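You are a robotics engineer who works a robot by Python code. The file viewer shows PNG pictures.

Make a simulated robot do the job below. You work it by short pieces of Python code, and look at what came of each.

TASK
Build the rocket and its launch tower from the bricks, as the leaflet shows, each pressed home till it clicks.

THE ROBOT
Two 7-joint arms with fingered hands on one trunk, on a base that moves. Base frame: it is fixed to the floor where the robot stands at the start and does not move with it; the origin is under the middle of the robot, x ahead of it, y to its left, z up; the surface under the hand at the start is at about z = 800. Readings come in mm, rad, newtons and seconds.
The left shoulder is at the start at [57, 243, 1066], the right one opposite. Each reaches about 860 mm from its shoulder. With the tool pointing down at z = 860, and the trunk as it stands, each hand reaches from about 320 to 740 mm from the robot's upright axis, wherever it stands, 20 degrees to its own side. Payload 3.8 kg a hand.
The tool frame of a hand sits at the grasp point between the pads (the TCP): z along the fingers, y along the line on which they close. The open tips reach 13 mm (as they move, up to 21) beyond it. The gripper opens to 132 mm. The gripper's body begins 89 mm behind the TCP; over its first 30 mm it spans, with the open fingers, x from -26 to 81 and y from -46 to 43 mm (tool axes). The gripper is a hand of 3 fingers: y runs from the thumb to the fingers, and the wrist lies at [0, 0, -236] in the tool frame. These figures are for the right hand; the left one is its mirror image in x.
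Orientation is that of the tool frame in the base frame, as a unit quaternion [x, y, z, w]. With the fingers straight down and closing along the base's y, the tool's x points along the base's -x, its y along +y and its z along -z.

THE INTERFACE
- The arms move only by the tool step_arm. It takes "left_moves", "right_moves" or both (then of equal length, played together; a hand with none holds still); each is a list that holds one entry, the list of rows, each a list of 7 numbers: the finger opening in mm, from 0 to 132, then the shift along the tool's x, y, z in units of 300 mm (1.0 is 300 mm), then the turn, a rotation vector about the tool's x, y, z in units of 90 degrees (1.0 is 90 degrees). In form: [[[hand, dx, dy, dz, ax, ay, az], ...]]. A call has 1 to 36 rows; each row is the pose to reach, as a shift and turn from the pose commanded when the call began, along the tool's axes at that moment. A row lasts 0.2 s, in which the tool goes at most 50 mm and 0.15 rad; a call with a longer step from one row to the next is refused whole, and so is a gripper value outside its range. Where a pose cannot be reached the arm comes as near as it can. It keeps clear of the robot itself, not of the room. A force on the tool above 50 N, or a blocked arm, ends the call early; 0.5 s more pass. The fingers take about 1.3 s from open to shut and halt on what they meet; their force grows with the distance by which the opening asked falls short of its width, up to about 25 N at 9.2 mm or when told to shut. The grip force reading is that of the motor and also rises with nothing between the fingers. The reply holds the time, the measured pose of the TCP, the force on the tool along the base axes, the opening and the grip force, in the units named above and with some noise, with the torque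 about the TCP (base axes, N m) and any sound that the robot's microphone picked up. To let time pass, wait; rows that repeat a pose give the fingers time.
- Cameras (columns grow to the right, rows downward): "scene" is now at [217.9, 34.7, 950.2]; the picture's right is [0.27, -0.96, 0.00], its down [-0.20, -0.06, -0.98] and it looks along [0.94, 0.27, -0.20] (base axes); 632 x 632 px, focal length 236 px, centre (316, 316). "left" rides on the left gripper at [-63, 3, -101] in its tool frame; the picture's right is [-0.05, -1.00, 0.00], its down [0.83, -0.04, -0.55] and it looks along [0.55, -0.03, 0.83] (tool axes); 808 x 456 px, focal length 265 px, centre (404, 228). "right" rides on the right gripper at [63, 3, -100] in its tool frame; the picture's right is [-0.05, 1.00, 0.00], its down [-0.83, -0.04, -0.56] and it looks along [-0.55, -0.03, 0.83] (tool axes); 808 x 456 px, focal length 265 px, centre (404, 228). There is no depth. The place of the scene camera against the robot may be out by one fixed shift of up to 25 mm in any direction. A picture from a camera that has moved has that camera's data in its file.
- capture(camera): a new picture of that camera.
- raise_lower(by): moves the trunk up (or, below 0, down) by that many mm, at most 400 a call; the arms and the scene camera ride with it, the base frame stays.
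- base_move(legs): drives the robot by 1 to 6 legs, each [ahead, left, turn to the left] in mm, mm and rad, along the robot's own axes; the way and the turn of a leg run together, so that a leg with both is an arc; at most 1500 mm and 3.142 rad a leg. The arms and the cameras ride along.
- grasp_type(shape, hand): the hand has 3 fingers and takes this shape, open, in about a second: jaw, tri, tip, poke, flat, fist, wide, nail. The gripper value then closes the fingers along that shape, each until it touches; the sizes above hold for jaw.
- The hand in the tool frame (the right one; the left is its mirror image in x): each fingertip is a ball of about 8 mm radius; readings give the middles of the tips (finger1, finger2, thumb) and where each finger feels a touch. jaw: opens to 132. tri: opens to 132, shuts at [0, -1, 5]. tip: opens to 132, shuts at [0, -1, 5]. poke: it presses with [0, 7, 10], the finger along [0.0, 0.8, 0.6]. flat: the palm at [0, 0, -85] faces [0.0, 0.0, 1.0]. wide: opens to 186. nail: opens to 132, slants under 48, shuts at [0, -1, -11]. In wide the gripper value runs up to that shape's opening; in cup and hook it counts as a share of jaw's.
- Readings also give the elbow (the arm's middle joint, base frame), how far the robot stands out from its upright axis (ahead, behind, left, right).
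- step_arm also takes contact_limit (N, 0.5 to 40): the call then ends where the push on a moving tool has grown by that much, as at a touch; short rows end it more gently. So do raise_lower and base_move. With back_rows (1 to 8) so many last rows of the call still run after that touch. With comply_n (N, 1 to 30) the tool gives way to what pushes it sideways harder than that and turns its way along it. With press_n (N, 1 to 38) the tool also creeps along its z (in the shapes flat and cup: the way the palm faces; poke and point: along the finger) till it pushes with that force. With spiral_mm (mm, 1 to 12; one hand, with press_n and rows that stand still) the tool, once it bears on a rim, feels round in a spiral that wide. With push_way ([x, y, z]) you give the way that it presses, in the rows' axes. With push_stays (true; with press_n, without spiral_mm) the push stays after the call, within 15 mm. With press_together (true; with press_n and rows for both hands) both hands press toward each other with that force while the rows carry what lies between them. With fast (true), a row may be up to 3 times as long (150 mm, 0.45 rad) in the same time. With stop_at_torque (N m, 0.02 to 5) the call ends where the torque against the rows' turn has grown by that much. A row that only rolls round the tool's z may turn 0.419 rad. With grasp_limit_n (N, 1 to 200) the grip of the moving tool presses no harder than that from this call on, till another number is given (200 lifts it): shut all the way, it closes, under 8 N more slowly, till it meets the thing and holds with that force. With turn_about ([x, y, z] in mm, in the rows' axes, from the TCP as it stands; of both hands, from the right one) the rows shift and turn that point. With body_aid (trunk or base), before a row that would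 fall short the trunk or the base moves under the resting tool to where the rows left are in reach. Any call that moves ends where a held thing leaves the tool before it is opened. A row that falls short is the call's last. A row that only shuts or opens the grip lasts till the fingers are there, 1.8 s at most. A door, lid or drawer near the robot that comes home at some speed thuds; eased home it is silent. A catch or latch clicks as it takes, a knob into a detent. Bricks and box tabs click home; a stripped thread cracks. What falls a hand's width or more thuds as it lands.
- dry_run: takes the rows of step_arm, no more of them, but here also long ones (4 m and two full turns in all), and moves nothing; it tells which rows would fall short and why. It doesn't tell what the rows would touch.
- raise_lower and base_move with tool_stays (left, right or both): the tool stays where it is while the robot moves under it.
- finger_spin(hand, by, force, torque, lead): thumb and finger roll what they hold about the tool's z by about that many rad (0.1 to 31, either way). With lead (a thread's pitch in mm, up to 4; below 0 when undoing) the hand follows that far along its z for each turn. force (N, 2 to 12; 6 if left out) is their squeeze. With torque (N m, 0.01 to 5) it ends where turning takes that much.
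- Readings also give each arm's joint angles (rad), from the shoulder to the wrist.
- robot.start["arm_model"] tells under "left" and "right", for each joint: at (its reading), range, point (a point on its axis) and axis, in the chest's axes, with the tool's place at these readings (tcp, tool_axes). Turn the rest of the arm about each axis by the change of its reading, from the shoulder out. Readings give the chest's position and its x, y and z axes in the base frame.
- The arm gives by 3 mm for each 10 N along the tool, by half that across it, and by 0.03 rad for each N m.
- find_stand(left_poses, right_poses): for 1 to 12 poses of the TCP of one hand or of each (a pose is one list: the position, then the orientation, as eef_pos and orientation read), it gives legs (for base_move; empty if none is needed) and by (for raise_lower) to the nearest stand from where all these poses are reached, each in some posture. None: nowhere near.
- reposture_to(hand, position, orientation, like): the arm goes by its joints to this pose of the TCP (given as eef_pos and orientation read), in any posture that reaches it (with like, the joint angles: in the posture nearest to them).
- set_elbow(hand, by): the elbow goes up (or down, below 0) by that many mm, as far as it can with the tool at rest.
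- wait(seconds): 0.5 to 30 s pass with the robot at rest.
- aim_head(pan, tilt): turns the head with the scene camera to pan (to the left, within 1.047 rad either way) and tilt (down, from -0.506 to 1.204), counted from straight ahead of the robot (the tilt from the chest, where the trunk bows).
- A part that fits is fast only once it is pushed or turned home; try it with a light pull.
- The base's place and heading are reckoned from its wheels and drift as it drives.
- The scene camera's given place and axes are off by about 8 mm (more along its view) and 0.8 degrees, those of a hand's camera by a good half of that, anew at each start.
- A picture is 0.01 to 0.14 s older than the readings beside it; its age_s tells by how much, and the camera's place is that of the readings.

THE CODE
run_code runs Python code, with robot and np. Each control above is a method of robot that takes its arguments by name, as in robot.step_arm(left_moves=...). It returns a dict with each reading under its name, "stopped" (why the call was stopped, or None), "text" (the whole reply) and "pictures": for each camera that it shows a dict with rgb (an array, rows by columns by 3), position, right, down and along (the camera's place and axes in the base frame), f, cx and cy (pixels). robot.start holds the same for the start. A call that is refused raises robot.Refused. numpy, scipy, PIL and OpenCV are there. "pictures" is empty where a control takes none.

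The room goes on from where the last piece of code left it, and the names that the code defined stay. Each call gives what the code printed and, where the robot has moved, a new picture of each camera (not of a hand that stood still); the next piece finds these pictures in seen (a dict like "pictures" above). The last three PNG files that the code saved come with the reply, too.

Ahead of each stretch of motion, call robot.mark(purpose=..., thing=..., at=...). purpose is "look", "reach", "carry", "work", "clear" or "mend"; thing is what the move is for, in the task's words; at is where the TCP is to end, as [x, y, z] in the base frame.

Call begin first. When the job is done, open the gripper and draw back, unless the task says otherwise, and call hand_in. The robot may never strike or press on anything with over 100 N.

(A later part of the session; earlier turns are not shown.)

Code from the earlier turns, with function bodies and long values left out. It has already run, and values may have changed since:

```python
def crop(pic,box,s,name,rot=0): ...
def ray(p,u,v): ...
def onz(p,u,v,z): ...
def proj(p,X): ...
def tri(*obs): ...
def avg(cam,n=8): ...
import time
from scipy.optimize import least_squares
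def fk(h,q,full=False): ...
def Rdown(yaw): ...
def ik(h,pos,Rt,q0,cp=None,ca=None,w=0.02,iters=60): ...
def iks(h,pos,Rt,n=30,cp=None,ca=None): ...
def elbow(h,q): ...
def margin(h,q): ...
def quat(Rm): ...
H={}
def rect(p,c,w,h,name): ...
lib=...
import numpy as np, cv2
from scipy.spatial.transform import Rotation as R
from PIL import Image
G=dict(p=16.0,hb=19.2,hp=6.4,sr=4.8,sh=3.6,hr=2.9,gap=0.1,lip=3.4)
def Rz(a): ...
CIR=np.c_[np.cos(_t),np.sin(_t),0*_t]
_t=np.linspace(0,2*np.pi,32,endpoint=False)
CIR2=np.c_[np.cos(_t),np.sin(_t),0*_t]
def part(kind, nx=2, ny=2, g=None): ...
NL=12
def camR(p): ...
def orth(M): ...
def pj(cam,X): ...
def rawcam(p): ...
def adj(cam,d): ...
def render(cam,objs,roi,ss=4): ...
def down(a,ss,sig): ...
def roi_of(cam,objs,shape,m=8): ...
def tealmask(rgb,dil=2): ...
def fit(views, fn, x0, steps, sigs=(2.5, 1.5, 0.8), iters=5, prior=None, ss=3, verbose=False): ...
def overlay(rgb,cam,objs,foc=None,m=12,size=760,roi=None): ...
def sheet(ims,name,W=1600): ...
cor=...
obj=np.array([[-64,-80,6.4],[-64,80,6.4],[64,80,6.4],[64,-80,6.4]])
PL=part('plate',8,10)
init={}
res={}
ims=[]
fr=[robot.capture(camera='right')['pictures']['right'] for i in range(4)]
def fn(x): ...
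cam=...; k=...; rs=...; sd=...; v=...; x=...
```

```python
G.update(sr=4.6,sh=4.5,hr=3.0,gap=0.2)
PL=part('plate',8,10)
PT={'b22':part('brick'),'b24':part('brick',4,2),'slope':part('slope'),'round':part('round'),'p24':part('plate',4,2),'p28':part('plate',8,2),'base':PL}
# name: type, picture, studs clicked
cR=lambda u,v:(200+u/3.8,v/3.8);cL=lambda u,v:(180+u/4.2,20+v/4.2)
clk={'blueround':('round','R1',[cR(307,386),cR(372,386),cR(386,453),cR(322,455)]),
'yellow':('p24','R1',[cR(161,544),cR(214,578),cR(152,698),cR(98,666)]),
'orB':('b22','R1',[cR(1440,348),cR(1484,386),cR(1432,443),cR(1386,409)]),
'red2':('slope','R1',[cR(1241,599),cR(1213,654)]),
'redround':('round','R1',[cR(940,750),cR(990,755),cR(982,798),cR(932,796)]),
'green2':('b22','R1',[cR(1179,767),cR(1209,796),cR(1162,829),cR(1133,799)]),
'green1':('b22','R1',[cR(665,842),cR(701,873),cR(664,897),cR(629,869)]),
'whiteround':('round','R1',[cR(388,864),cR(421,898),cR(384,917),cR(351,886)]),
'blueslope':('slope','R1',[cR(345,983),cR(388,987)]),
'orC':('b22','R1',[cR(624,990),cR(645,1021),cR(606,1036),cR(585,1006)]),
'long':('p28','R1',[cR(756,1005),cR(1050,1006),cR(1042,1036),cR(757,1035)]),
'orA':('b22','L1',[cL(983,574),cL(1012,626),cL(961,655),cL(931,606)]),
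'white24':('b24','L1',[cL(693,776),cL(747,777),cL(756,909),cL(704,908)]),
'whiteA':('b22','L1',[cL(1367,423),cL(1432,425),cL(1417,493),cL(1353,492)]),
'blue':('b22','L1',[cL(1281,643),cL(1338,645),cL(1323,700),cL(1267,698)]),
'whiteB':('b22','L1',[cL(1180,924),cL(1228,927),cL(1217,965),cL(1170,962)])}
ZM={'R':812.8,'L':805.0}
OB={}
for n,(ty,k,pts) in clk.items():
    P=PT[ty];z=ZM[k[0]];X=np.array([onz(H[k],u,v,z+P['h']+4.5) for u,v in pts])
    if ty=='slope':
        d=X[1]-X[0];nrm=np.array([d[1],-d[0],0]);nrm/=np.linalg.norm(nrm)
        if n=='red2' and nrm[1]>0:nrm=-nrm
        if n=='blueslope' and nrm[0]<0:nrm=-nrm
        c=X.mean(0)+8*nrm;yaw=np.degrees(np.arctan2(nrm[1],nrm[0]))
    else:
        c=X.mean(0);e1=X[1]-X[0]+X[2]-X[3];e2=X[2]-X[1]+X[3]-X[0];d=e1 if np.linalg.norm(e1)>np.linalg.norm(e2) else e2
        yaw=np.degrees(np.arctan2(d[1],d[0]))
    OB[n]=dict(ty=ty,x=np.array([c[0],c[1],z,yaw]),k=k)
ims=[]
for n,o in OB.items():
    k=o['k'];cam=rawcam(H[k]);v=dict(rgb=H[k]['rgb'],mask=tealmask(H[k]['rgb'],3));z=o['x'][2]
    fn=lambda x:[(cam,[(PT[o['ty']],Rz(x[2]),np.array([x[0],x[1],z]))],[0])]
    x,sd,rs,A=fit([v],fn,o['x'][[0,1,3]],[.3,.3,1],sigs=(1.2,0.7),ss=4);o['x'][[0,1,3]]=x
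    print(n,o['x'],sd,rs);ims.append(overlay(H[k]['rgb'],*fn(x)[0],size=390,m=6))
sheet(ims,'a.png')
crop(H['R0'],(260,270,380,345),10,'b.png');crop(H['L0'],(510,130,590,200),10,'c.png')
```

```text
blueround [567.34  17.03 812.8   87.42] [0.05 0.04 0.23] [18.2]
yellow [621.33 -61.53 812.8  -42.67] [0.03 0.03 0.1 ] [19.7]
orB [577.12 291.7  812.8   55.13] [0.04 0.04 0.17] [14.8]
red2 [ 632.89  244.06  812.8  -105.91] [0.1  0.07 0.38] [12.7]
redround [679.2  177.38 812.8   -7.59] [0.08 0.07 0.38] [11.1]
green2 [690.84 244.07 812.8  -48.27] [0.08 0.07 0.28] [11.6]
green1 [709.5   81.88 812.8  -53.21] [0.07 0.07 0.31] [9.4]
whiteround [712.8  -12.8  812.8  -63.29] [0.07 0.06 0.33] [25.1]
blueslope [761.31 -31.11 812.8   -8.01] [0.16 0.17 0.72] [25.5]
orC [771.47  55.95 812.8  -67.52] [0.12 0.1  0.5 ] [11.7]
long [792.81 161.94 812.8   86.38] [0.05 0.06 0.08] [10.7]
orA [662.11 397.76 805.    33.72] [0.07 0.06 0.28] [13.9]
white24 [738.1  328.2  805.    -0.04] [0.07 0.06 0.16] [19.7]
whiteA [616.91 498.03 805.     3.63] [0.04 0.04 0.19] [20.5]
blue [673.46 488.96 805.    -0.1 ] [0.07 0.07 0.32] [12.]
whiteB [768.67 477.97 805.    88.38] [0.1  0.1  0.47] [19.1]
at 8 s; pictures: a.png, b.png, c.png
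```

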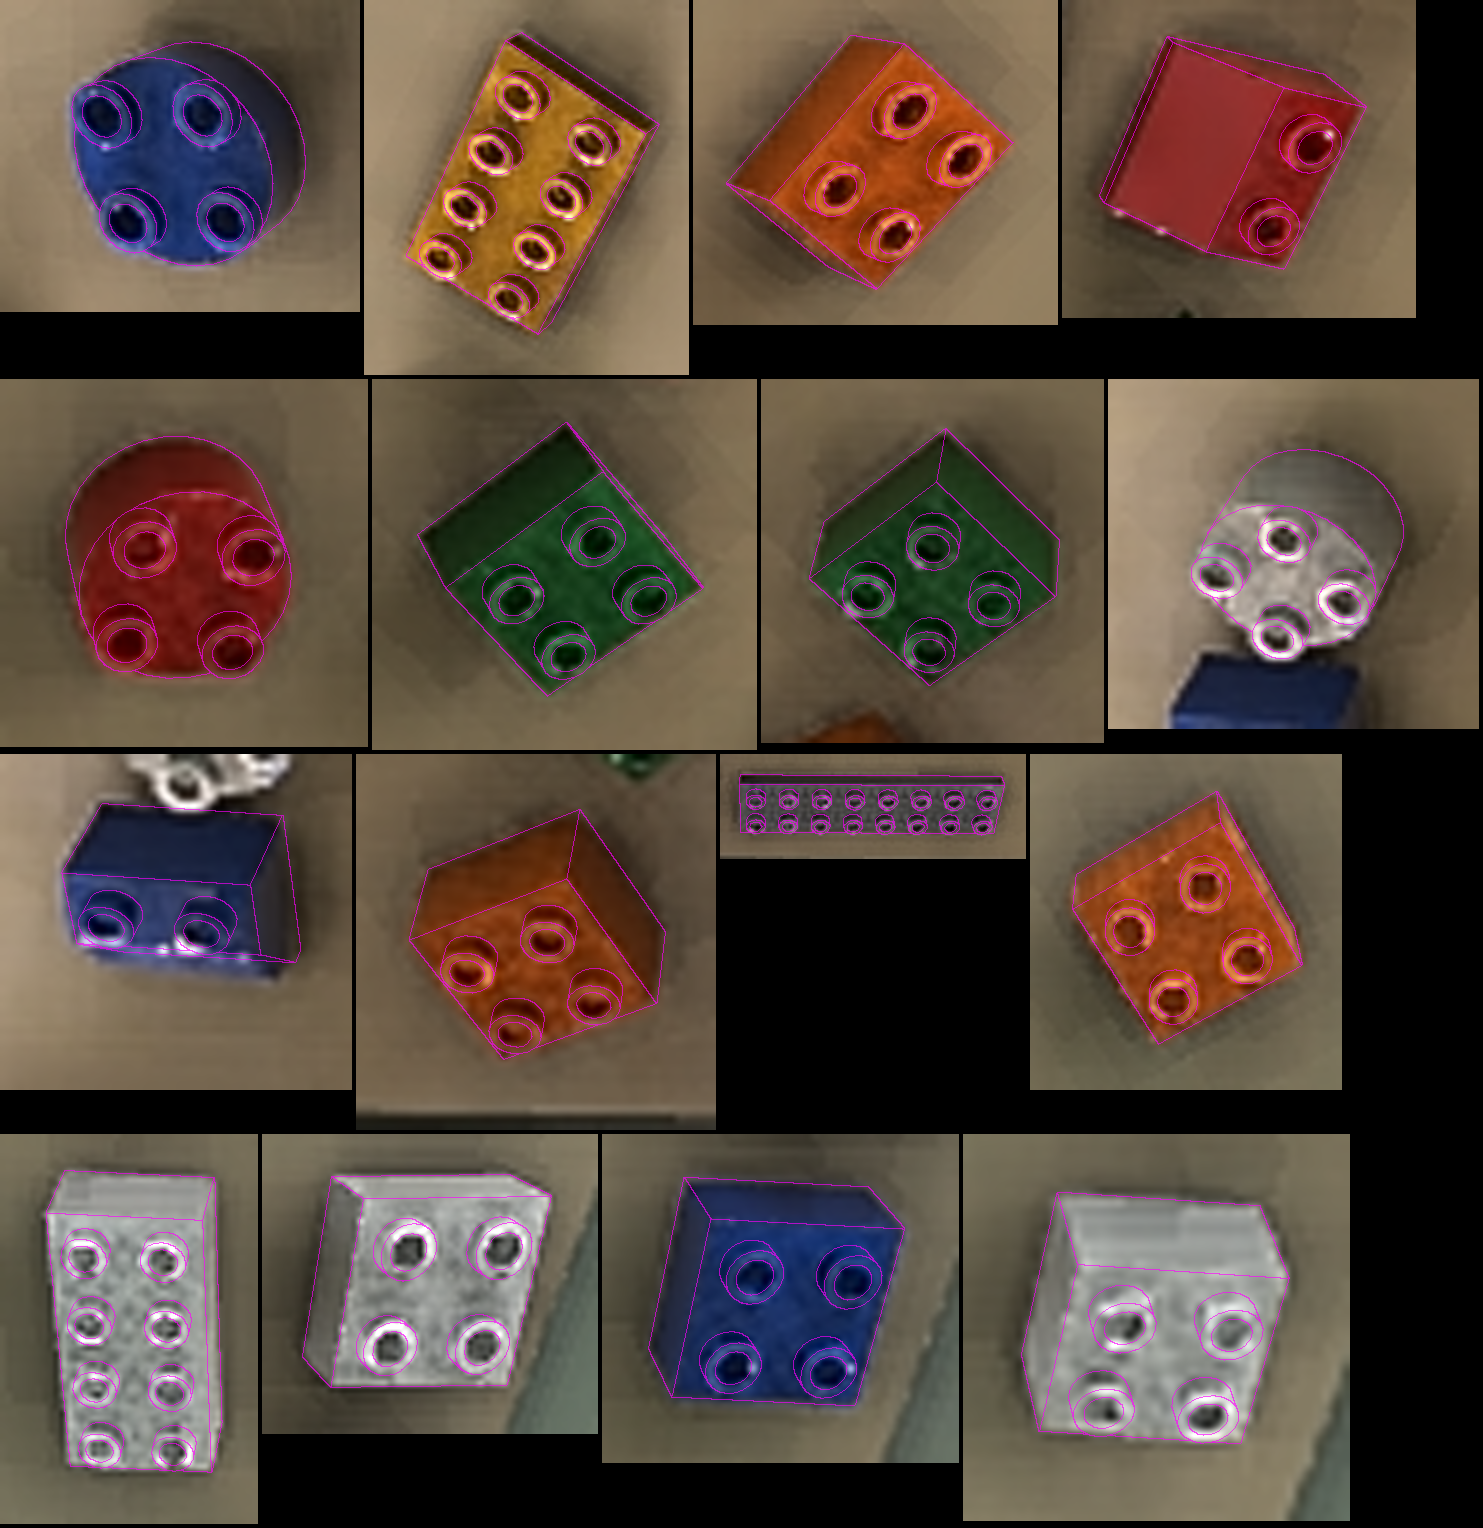

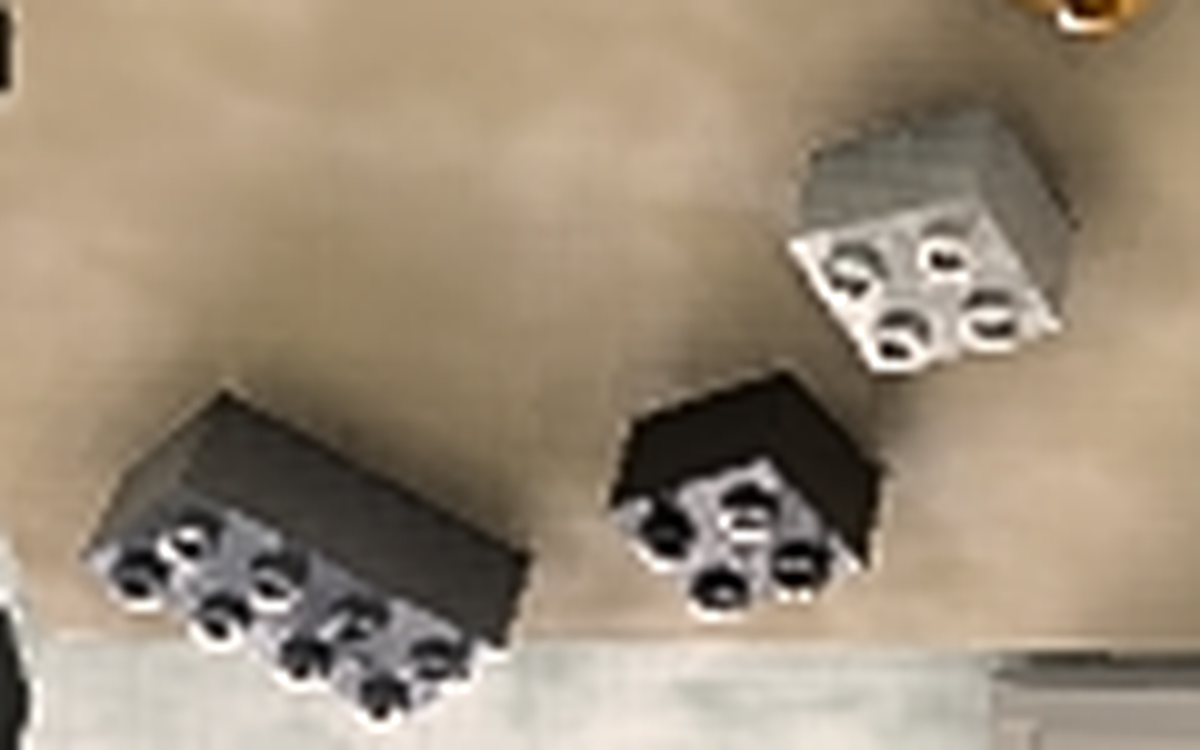

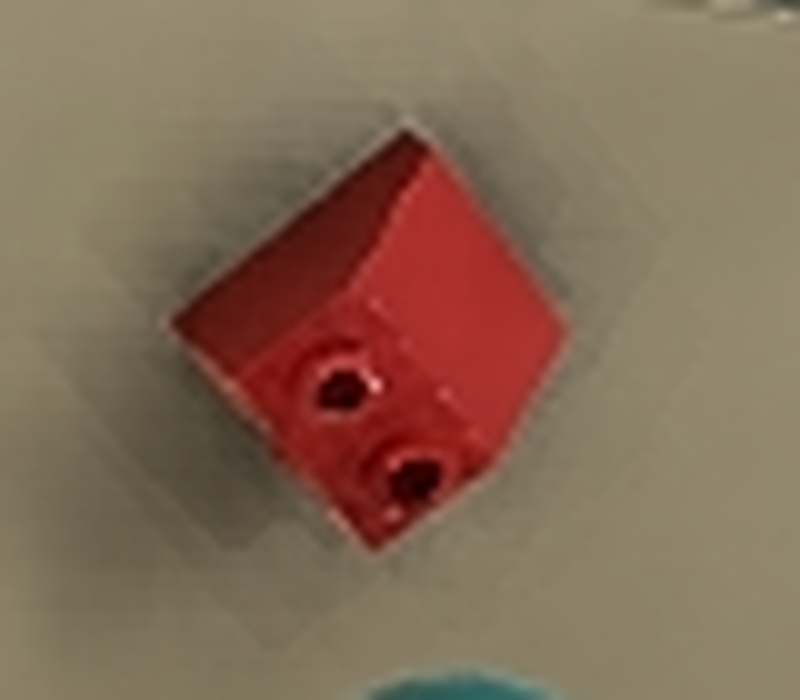

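```python
cb=lambda u,v:(260+u/10,270+v/10);cc=lambda u,v:(510+u/10,130+v/10)
clk2={'whiteC':('b22','R0',[cb(947,255),cb(990,315),cb(900,342),cb(855,280)]),
'black':('b22','R0',[cb(748,515),cb(797,570),cb(720,592),cb(665,537)]),
'grey':('b24','R0',[cb(187,540),cb(437,662),cb(383,700),cb(140,580)]),
'red1':('slope','L0',[cc(342,388),cc(416,478)])}
for n,(ty,k,pts) in clk2.items():
    P=PT[ty];z=ZM[k[0]];X=np.array([onz(H[k],u,v,z+P['h']+4.5) for u,v in pts])
    if ty=='slope':
        d=X[1]-X[0];nrm=np.array([d[1],-d[0],0]);nrm/=np.linalg.norm(nrm)
        if nrm[0]>0:nrm=-nrm
        c=X.mean(0)+8*nrm;yaw=np.degrees(np.arctan2(nrm[1],nrm[0]))
    else:
        c=X.mean(0);e1=X[1]-X[0]+X[2]-X[3];e2=X[2]-X[1]+X[3]-X[0];d=e1 if np.linalg.norm(e1)>np.linalg.norm(e2) else e2
        yaw=np.degrees(np.arctan2(d[1],d[0]))
    OB[n]=dict(ty=ty,x=np.array([c[0],c[1],z,yaw]),k=k)
for n,k in(('red1','L0'),('red2','R1')):
    o=OB[n];cam=rawcam(H[k]);v=dict(rgb=H[k]['rgb'],mask=tealmask(H[k]['rgb'],3));z=o['x'][2]
    fn=lambda x:[(cam,[(part('slope',g=dict(G,lip=x[3],hb=x[4])),Rz(x[2]),np.array([x[0],x[1],z]))],[0])]
    print(fit([v],fn,np.r_[o['x'][[0,1,3]],4,19.2],[.3,.3,1,.5,.5],sigs=(1.2,0.7),ss=4)[:3])
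# scene view: lip and brick height
k='S1';cam=rawcam(H[k]);xs=res['S1'];Rs=R.from_rotvec([np.radians(xs[4]),np.radians(xs[5]),0]).as_matrix()@Rz(xs[3]);xr=res['R1'];ims=[]
for n in('red2','orB','blueround'):
    o=OB[n];loc=Rz(xr[3]).T@(o['x'][:3]-xr[:3]);kind=PT[o['ty']]['kind']
    fn=lambda x:[(cam,[(part(kind,g=dict(G,lip=x[3],hb=x[4])),Rs@Rz(x[2]),xs[:3]+Rs@np.array([x[0],x[1],0]))],[0])]
    x,sd,rs,A=fit([dict(rgb=H[k]['rgb'])],fn,[loc[0],loc[1],o['x'][3]-xr[3],5,19.2],[.5,.3,1,.5,.5],sigs=(1.5,0.8),ss=4,prior=[9,9,9,3,3]);print(n,loc,x,sd,rs)
    ims.append(overlay(H[k]['rgb'],*fn(x)[0],size=520,m=6))
sheet(ims,'a.png')
```

```text
(array([507.35, 420.87, 139.35,   6.05,  18.26]), array([0.08, 0.11, 0.28, 0.37, 0.21]), array([12.5]))
(array([ 632.88,  243.93, -106.35,    6.35,   18.31]), array([0.13, 0.12, 0.29, 0.59, 0.32]), array([11.2]))
red2 [ 70.91 114.    -0.35] [  70.6   113.55 -102.74    5.67   18.4 ] [0.28 0.15 0.59 0.3  0.21] [15.3]
orB [ 12.75 158.69  -0.35] [ 12.51 159.09  57.91   5.    18.39] [0.2  0.15 0.46 3.   0.15] [12.3]
blueround [  17.19 -116.11   -0.35] [  16.25 -115.62   90.11    5.     19.02] [0.11 0.07 0.15 3.   0.07] [30.]
at 8 s; pictures: a.png
```

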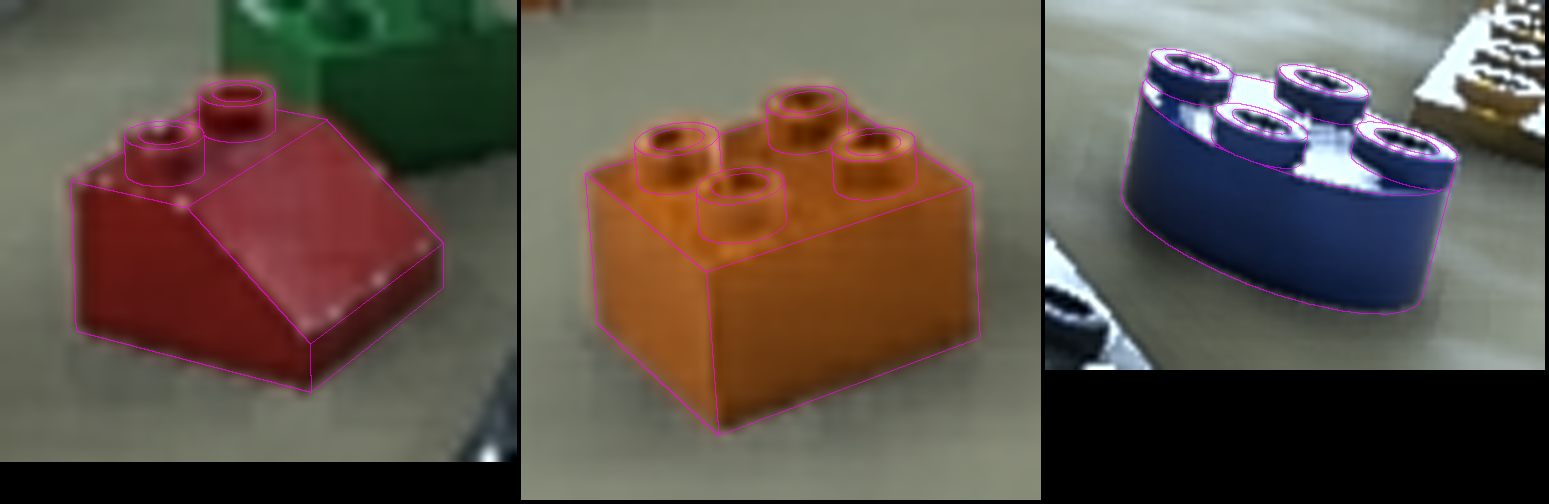

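```python
G['lip']=6.2;PT['slope']=part('slope')
OB['base']=dict(ty='base',x=np.array([556.2,133.9,812.8,-3.0]),k='R1')
lib2=r'''
def camname(k): return {'R':'right','L':'left','S':'scene'}[k[0]]
STAND0=('R0','L0','Lstart')
def ccam(k,cal=None,pert=None,s0=None,pic=None):
    cal=cal or CAL;p=pic or H[k];cam=rawcam(p)
    if k in STAND0:
        s0=CAL['s0'] if s0 is None else s0
        Q=Rz(s0[2]);c0=np.array([555,135,0.]);cam=(Q@cam[0],Q@(cam[1]-c0)+c0+[s0[0],s0[1],0])+cam[2:]
    cam=adj(cam,cal[camname(k)])
    return adj(cam,pert) if pert is not None else cam
def pose(n,x=None):
    o=OB[n];x=o['x'] if x is None else x
    return (PT[o['ty']],Rz(x[3]),np.array(x[:3],float))
def hmask(k):
    if k not in MASK: MASK[k]=handmask(H[k]['rgb']) if k[0]!='S' else np.zeros(H[k]['rgb'].shape[:2],bool)
    return MASK[k]
def handmask(rgb,dil=3):
    t=tealmask(rgb,0).astype(np.uint8)
    n,lab,st,_=cv2.connectedComponentsWithStats(t)
    t=np.isin(lab,[i for i in range(1,n) if st[i,4]>150]).astype(np.uint8)
    t=cv2.morphologyEx(t,cv2.MORPH_CLOSE,np.ones((45,5),np.uint8))
    return cv2.dilate(t,cv2.getStructuringElement(cv2.MORPH_ELLIPSE,(2*dil+1,2*dil+1)))>0
def visible(k,n,cam=None):
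    cam=cam or ccam(k);P,Ro,t=pose(n);X=(P['st']+[0,0,4.5])@Ro.T+t
    uv=pj(cam,X);sh=H[k]['rgb'].shape;m=hmask(k);ins=(uv[:,0]>6)&(uv[:,1]>6)&(uv[:,0]<sh[1]-6)&(uv[:,1]<sh[0]-6)&((X-cam[1])@cam[0][:,2]>30)
    ok=ins.copy();ok[ins]=~cv2.dilate(m.astype(np.uint8),np.ones((9,9),np.uint8)).astype(bool)[uv[ins,1].astype(int),uv[ins,0].astype(int)]
    return ok
def measure(k,n,sigs=(2.0,1.2,0.7),store=True,extra=()):
    cam=ccam(k);P,Ro,t=pose(n);v=dict(rgb=H[k]['rgb'],mask=hmask(k));ok=visible(k,n,cam)
    if n=='base':
        fn=lambda x:[(cam,[(P,R.from_rotvec([np.radians(x[4]),np.radians(x[5]),0]).as_matrix()@Rz(x[3]),x[:3])]+list(extra),[0])]
        x,sd,rs,A=fit([v],fn,np.r_[OB[n]['x'],0,0],[.3,.3,.8,.25,.5,.5],sigs=sigs,prior=[9,9,9,3,2,2])
        pts=(P['st']+[0,0,3])[ok];pts=pts[::max(1,len(pts)//14)];sg=0.25
    else:
        z=t[2];fn=lambda x:[(cam,[(P,Rz(x[2]),np.array([x[0],x[1],z]))]+list(extra),[0])]
        x,sd,rs,A=fit([v],fn,OB[n]['x'][[0,1,3]],[.3,.3,1],sigs=sigs,ss=4)
        pts=np.array([[a*8,b*8,P['h']] for a in(-1,1) for b in(-1,1)]);sg=0.5
    o=fn(x)[0][1][0];uv=pj(cam,pts@o[1].T+o[2])
    if store: MEAS[(k,n)]=(pts,uv,sg)
    return x,rs,fn(x)[0]
def bundle(zfix=None,pr=True):
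    ns=sorted({n for k,n in MEAS});ks=sorted({k for k,n in MEAS});cs=['left','right','scene']
    x0=np.r_[np.concatenate([CAL[c] for c in cs]),CAL['s0'],CAL['z'],np.concatenate([OB[n]['x'][[0,1,3]] for n in ns]),np.zeros(6*len(ks))]
    def un(x):
        cal={c:x[6*i:6*i+6] for i,c in enumerate(cs)};o=22
        ob={n:np.array([x[o+3*i],x[o+3*i+1],x[21],x[o+3*i+2]]) for i,n in enumerate(ns)};o+=3*len(ns)
        return cal,x[18:21],x[21],ob,{k:x[o+6*i:o+6*i+6] for i,k in enumerate(ks)}
    def f(x):
        cal,s0,z,ob,pe=un(x);cams={k:ccam(k,cal,pe[k],s0) for k in ks};r=[]
        for (k,n),(pts,uv,sg) in MEAS.items():
            r.append(((pj(cams[k],pts@Rz(ob[n][3]).T+ob[n][:3])-uv)/sg).ravel())
        r+=[cal['left']/[3,3,4,6,6,6],cal['right']/[3,3,4,6,6,6],cal['scene']/[15,15,15,12,12,12],s0/[5,5,.4],[(z-(zfix or 810))/(0.05 if zfix else 10)]]
        r+=[pe[k]/[.3,.3,.3,1.2,1.2,1.2] for k in ks]
        return np.concatenate(r)
    s=least_squares(f,x0,loss='soft_l1',f_scale=2.0);cal,s0,z,ob,pe=un(s.x)
    CAL.update(cal,s0=s0,z=z);PERT.update(pe)
    for n in ns:
        if not OB[n].get('moved'): OB[n]['x']=ob[n]
    for n in OB:
        if n not in ns and not OB[n].get('moved'): OB[n]['x'][2]=z
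    if pr:
        sd=np.sqrt(np.diag(np.linalg.inv(s.jac.T@s.jac)))
        for i,c in enumerate(cs): print(c,CAL[c],'+-',sd[6*i:6*i+6])
        print('s0',s0,'z',round(z,2),'base',ob['base'],sd[22+3*ns.index('base'):][:3],'cost',round(s.cost,1),len(s.fun))
    return s
'''
open('blib2.py','w').write(lib2);exec(lib2)
MASK={};MEAS={};PERT={}
CAL=dict(left=np.zeros(6),right=np.zeros(6),scene=np.zeros(6),s0=np.zeros(3),z=810.)
# seed with the plate fits
for k in('R1','S1','R0','L0'):
    x=res[k];ok=np.ones(80,bool) if k in('R1','S1') else (np.arange(80)%10<5 if k=='R0' else np.arange(80)%10>3)
    pts=(PL['st']+[0,0,3])[ok][::3];Ro=R.from_rotvec([np.radians(x[4]),np.radians(x[5]),0]).as_matrix()@Rz(x[3])
    MEAS[(k,'base')]=(pts,pj(rawcam(H[k]),pts@Ro.T+x[:3]),0.4)
for n,o in OB.items():
    if n=='base':continue
    pts=np.array([[a*8,b*8,PT[o['ty']]['h']] for a in(-1,1) for b in(-1,1)]);P,Ro,t=pose(n)
    MEAS[(o['k'],n)]=(pts,pj(rawcam(H[o['k']]),pts@Ro.T+t),0.5)
t=time.time();bundle();print(time.time()-t)
ims=[]
for k in('L1','Lstart','R0','R1'):
    im=overlay(H[k]['rgb'],ccam(k),[pose(n) for n in OB],roi=(0,0,808,350),size=1700);im[cv2.resize(hmask(k)[:350].astype(np.uint8),None,fx=2,fy=2,interpolation=0)>0]//=2;ims.append(im)
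sheet(ims[:2],'a.png',1700);sheet(ims[2:],'b.png',1700)
```

```text
left [ 0.46  3.76 -1.83 -3.89  2.81 -2.19] +- [2.33 2.79 2.9  4.97 4.72 4.5 ]
right [-0.43 -2.89  1.7  -0.05 -1.98  2.2 ] +- [2.32 2.69 2.88 3.18 3.96 4.14]
scene [ 2.88 12.65 -9.5   4.92 -7.72 16.1 ] +- [2.63 2.79 2.88 2.29 4.84 2.27]
s0 [ 2.98  1.39 -0.03] z 810.04 base [554.78 133.29 810.04  -3.14] [2.86 2.37 0.26] cost 4.4 380
4.7164928913116455
at 8 s; pictures: a.png, b.png
```

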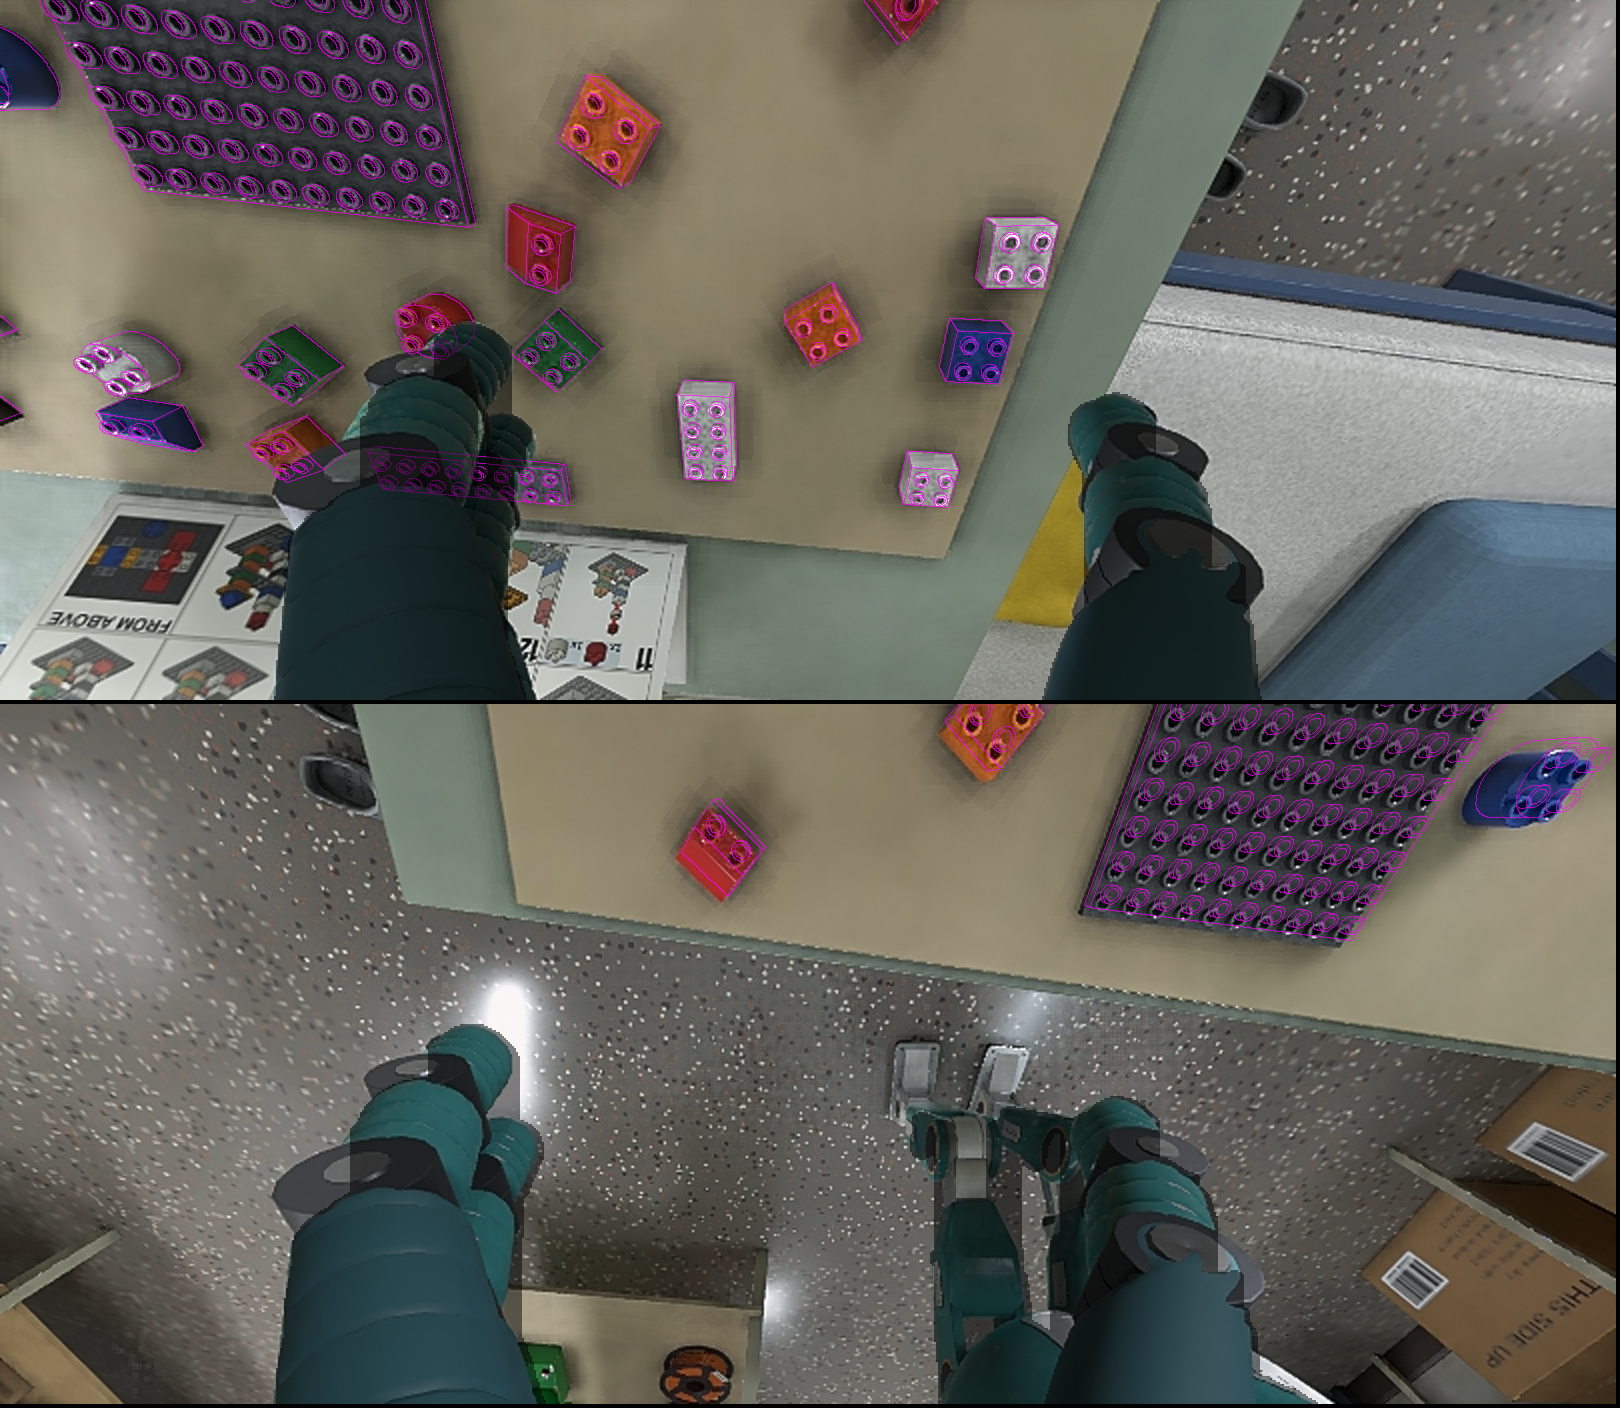

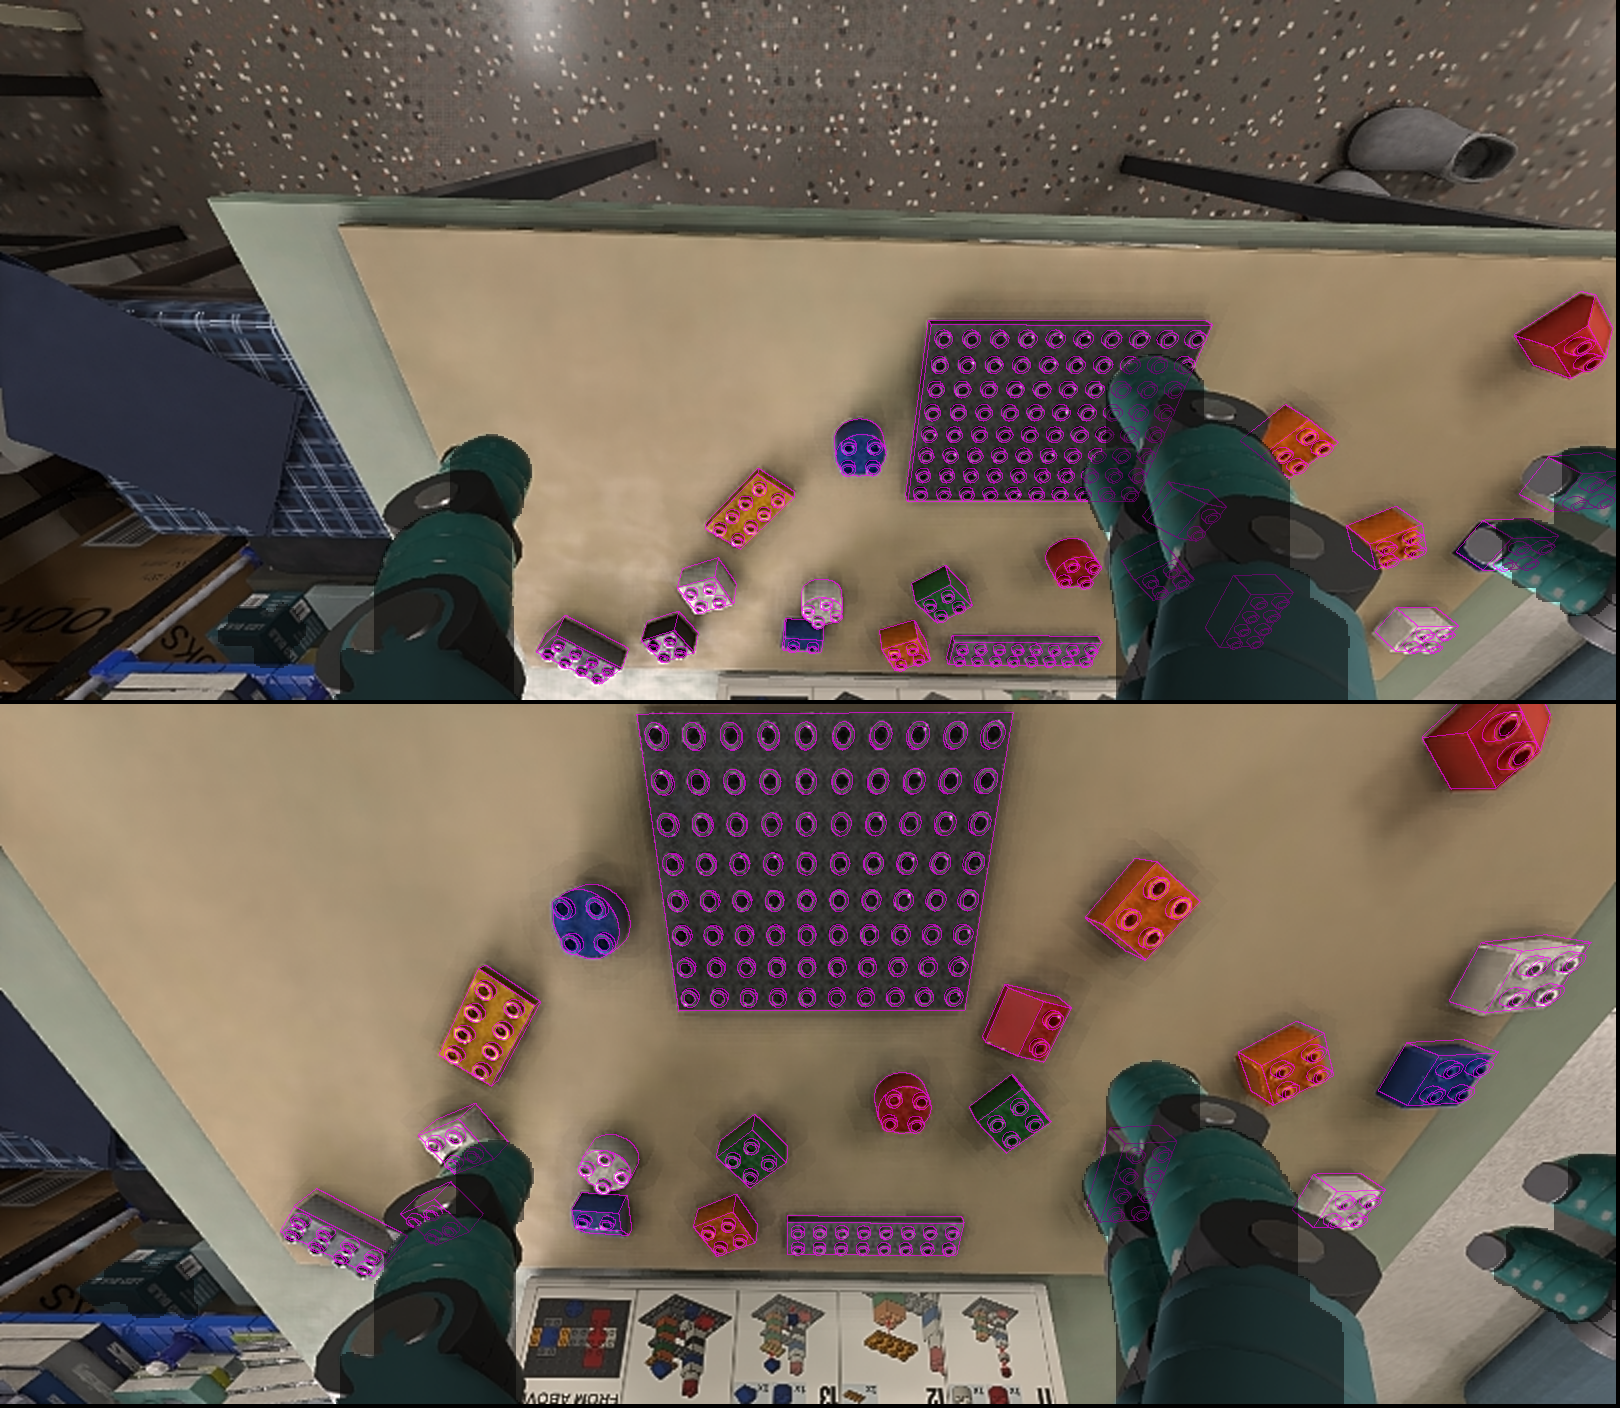

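```python
t=time.time()
MEAS={}
def measure_all(k,names=None,sigs=(1.5,0.7),pr=True,maxd=450):
    out=[]
    for n in (names or OB):
        if OB[n].get('moved'):continue
        ok=visible(k,n)
        if n=='base':
            if ok.sum()<15: continue
        elif not ok.all() or np.linalg.norm(ccam(k)[1]-OB[n]['x'][:3])>maxd: continue
        x,rs,sc=measure(k,n,sigs)
        d=(x[:4]-OB[n]['x']) if n=='base' else x-OB[n]['x'][[0,1,3]]
        out.append('%s %s'%(n,np.round(d,1)))
    if pr: print(k,'; '.join(out))
for k in('R0','L0','R1','L1'): measure_all(k,maxd=520)
measure_all('S1',['base','orB','red2','blueround','red1'])
measure_all('Lstart',['base','red1','blueround'],sigs=(4,2.5,1.5,.7))
bundle();print(time.time()-t)
for n,o in OB.items():print(n,o['x'])
for k in PERT:print(k,PERT[k])
sheet([overlay(H['Lstart']['rgb'],ccam('Lstart'),[pose(n) for n in OB],roi=(300,0,808,150),size=1700)],'a.png',1700)
```

```text
R0 blueround [-0.4  0.2  0.5]; yellow [-0.4  0.5  0.1]; redround [-0.5 -0.5  0.2]; green1 [-0.8  0.   0.7]; whiteround [-1.1  0.2 -1.2]; blueslope [-1.2 -0.6 -4.5]; orC [-1.4 -0.3  0.2]; whiteC [ 2.1 -0.7 -3.3]; black [ 3.  -0.9  0.6]; base [ 0.2  0.1 -1.  -0. ]
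L0 yellow [-0.2 -0.1 -0.5]; orB [-0.6  0.3 -0.6]; red2 [-0.5 -0.3  1.5]; redround [-0.5  0.3 -1.6]; green2 [-0.8  0.2  0.5]; green1 [ 0.   0.2 -0.2]; orC [-0.6  0.3  0.5]; long [-0.4  0.2  0.1]; orA [ 1.1 -1.9 -0.1]; white24 [ 1.  -2.   0.3]; red1 [ 0.7  0.3 -1.5]; base [-0.  -0.1 -0.8 -0. ]
R1 blueround [-0.  0. -0.]; yellow [-0.  0.  0.]; orB [-0.  0.  0.]; red2 [-0.2 -0.3 -0.4]; redround [-0.   0.   0.1]; green2 [-0.   0.   0.1]; green1 [-0.  0.  0.]; whiteround [-0.  -0.  -0.1]; blueslope [-0.2  0.3  0.9]; orC [-0.1  0.  -0.5]; long [0.  0.1 0. ]; orA [ 1.9 -2.2 -0.4]; whiteA [ 2.  -1.8 -0.1]; blue [ 2.2 -1.8  0.5]; grey [ 4.4 -3.2 -2.2]; red1 [ 1.2  0.4 -0.1]; base [-0.  -0.  -0.7 -0. ]
L1 orB [-1.2  2.1  0.6]; red2 [-1.5  1.5  0.8]; green2 [-1.5  2.3  0.3]; green1 [-0.9  2.5  0.5]; orC [-1.4  2.9  2.1]; orA [-0.  -0.   0.1]; white24 [ 0.1  0.  -0. ]; whiteA [ 0. -0. -0.]; blue [-0.  -0.   0.1]; whiteB [ 0.  -0.   0.1]; base [-0.7 -0.3 -2.9  0.2]
S1 base [ 0.1 -0.  -0.8  0. ]; orB [-1.4 -0.2 -0.5]; red2 [-0.8 -0.5  0.7]; blueround [-1.   0.5 -0.3]; red1 [ 0.8  1.2 -0.8]
Lstart base [ 2.  10.8 11.9 -0.2]; red1 [-3.8  3.1 -0.8]
left [-0.02  3.62 -1.91 -5.14  4.08 -0.54] +- [0.51 1.58 2.27 1.37 2.39 3.27]
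right [-0.23 -3.22  1.21 -0.08 -0.85  1.17] +- [0.66 1.86 2.38 1.58 2.41 3.27]
scene [  2.01  12.98 -10.25   5.33  -8.25  14.08] +- [1.39 2.67 1.18 1.88 4.02 1.62]
s0 [2.18 1.55 0.  ] z 809.39 base [553.98 133.89 809.39  -3.11] [1.33 0.55 0.22] cost 277.8 658
59.04207396507263
blueround [564.97  16.86 809.39  87.23]
yellow [618.9  -61.67 809.39 -42.85]
orB [575.03 292.03 809.39  55.07]
red2 [ 630.65  243.62  809.39 -105.52]
redround [677.18 177.34 809.39  -8.  ]
green2 [688.75 244.07 809.39 -48.16]
green1 [707.4   81.66 809.39 -53.09]
whiteround [710.44 -13.   809.39 -63.8 ]
blueslope [758.99 -31.55 809.39  -9.12]
orC [769.1   55.63 809.39 -66.87]
long [790.86 161.78 809.39  86.37]
orA [665.71 398.5  809.39  33.82]
white24 [742.09 329.09 809.39   0.18]
whiteA [620.11 498.87 809.39   3.8 ]
blue [676.87 490.06 809.39   0.48]
whiteB [772.6  479.35 809.39  88.61]
whiteC [ 690.36 -102.35  809.39  -74.48]
black [ 751.19 -143.99  809.39   21.58]
grey [ 765.79 -223.99  809.39   40.17]
red1 [511.39 424.19 809.39 139.96]
base [553.98 133.89 809.39  -3.11]
L0 [ 0.09 -0.   -0.19  0.61  1.32 -1.54]
L1 [-0.09  0.57 -0.51  0.74 -1.44 -0.73]
R0 [-0.08  0.17 -0.04 -0.7  -0.62  0.42]
R1 [ 0.07 -0.2   0.04  0.7   0.59 -0.37]
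S1 [ 0.    0.   -0.    0.05 -0.08  0.12]
Lstart [-0.   -0.49  1.48 -1.9   0.24  3.49]
at 8 s; pictures: a.png
```

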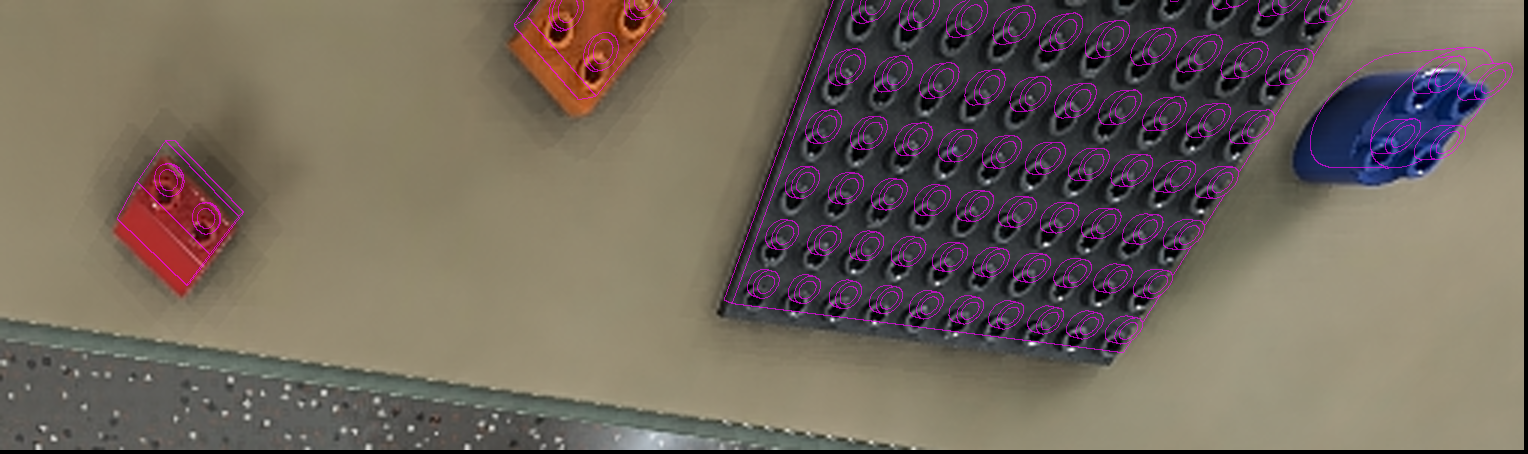

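```python
keep=OB['base']['x'].copy();OB['base']['x']=keep+[-4,3,0,0]
x,rs,sc=measure('Lstart','base',(1.5,0.7));print(x,rs);OB['base']['x']=keep
ims=[overlay(H['Lstart']['rgb'],*sc[:2],size=1000)]
s=bundle()
measure_all('Lstart',['base','red1','blueround']);measure_all('L1')
s=bundle()
for n,o in OB.items():print(n,o['x'])
for k in PERT:print(k,PERT[k])
sheet(ims,'a.png')
```

```text
[548.62 135.1  808.16  -3.09   0.06   0.18] [11.1]
left [ 0.46  2.75 -3.49 -1.76  5.15 -0.86] +- [0.43 1.6  2.33 1.25 2.32 3.29]
right [-0.05 -5.17  0.44  0.65  0.21  1.11] +- [0.6  1.92 2.42 1.55 2.43 3.32]
scene [  1.19  13.83 -12.22   5.44  -9.75  14.31] +- [1.4  2.76 1.09 1.87 4.08 1.61]
s0 [2.28 1.59 0.08] z 808.95 base [551.69 134.51 808.95  -2.99] [1.28 0.5  0.23] cost 22.3 658
Lstart base [ 0.  -0.2 -0.1  0. ]; red1 [-0.  -0.  -0.2]
L1 orB [-0.1  0.3  0.4]; red2 [-0.2  0.3  0.3]; green2 [-0.3  0.5 -0.1]; orA [-0.4  0.3  0. ]; white24 [-0.3  0.3 -0. ]; whiteA [-0.3  0.2  0. ]; blue [-0.3  0.2 -0.4]; whiteB [-0.4  0.3 -0.1]; base [-0.  -0.4 -1.2  0. ]
left [ 0.46  2.73 -3.5  -1.86  5.15 -0.86] +- [0.42 1.59 2.33 1.23 2.32 3.29]
right [-0.03 -5.15  0.44  0.67  0.2   1.12] +- [0.59 1.92 2.42 1.55 2.43 3.32]
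scene [  1.16  13.81 -12.19   5.44  -9.72  14.32] +- [1.4  2.76 1.09 1.87 4.08 1.61]
s0 [2.31 1.61 0.08] z 808.96 base [551.71 134.53 808.96  -2.99] [1.28 0.49 0.23] cost 20.6 660
blueround [562.86  17.55 808.96  87.29]
yellow [616.76 -60.82 808.96 -42.77]
orB [572.75 292.75 808.96  55.11]
red2 [ 628.43  244.38  808.96 -105.45]
redround [674.89 178.13 808.96  -7.95]
green2 [686.5  244.89 808.96 -48.15]
green1 [705.14  82.6  808.96 -53.01]
whiteround [708.18 -12.08 808.96 -63.74]
blueslope [756.65 -30.54 808.96  -9.08]
orC [766.73  56.74 808.96 -66.79]
long [788.4  162.68 808.96  86.4 ]
orA [663.46 399.46 808.96  33.79]
white24 [739.75 330.05 808.96   0.28]
whiteA [617.79 500.05 808.96   3.85]
blue [674.64 491.2  808.96   0.46]
whiteB [770.37 480.54 808.96  88.47]
whiteC [ 688.26 -101.32  808.96  -74.38]
black [ 749.   -142.76  808.96   21.69]
grey [ 763.39 -222.56  808.96   40.22]
red1 [509.3  425.33 808.96 140.  ]
base [551.71 134.53 808.96  -2.99]
L0 [ 0.12 -0.15  0.1   0.14  1.15 -0.12]
L1 [-0.12  0.2  -0.13 -0.26 -0.6  -0.01]
R0 [-0.1   0.12 -0.05 -0.68 -0.72  0.35]
R1 [ 0.1  -0.17  0.05  0.71  0.73 -0.31]
S1 [ 0.    0.   -0.    0.05 -0.09  0.12]
Lstart [ 0.   -0.02  0.01  0.05 -0.27  0.09]
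at 8 s; pictures: a.png
```

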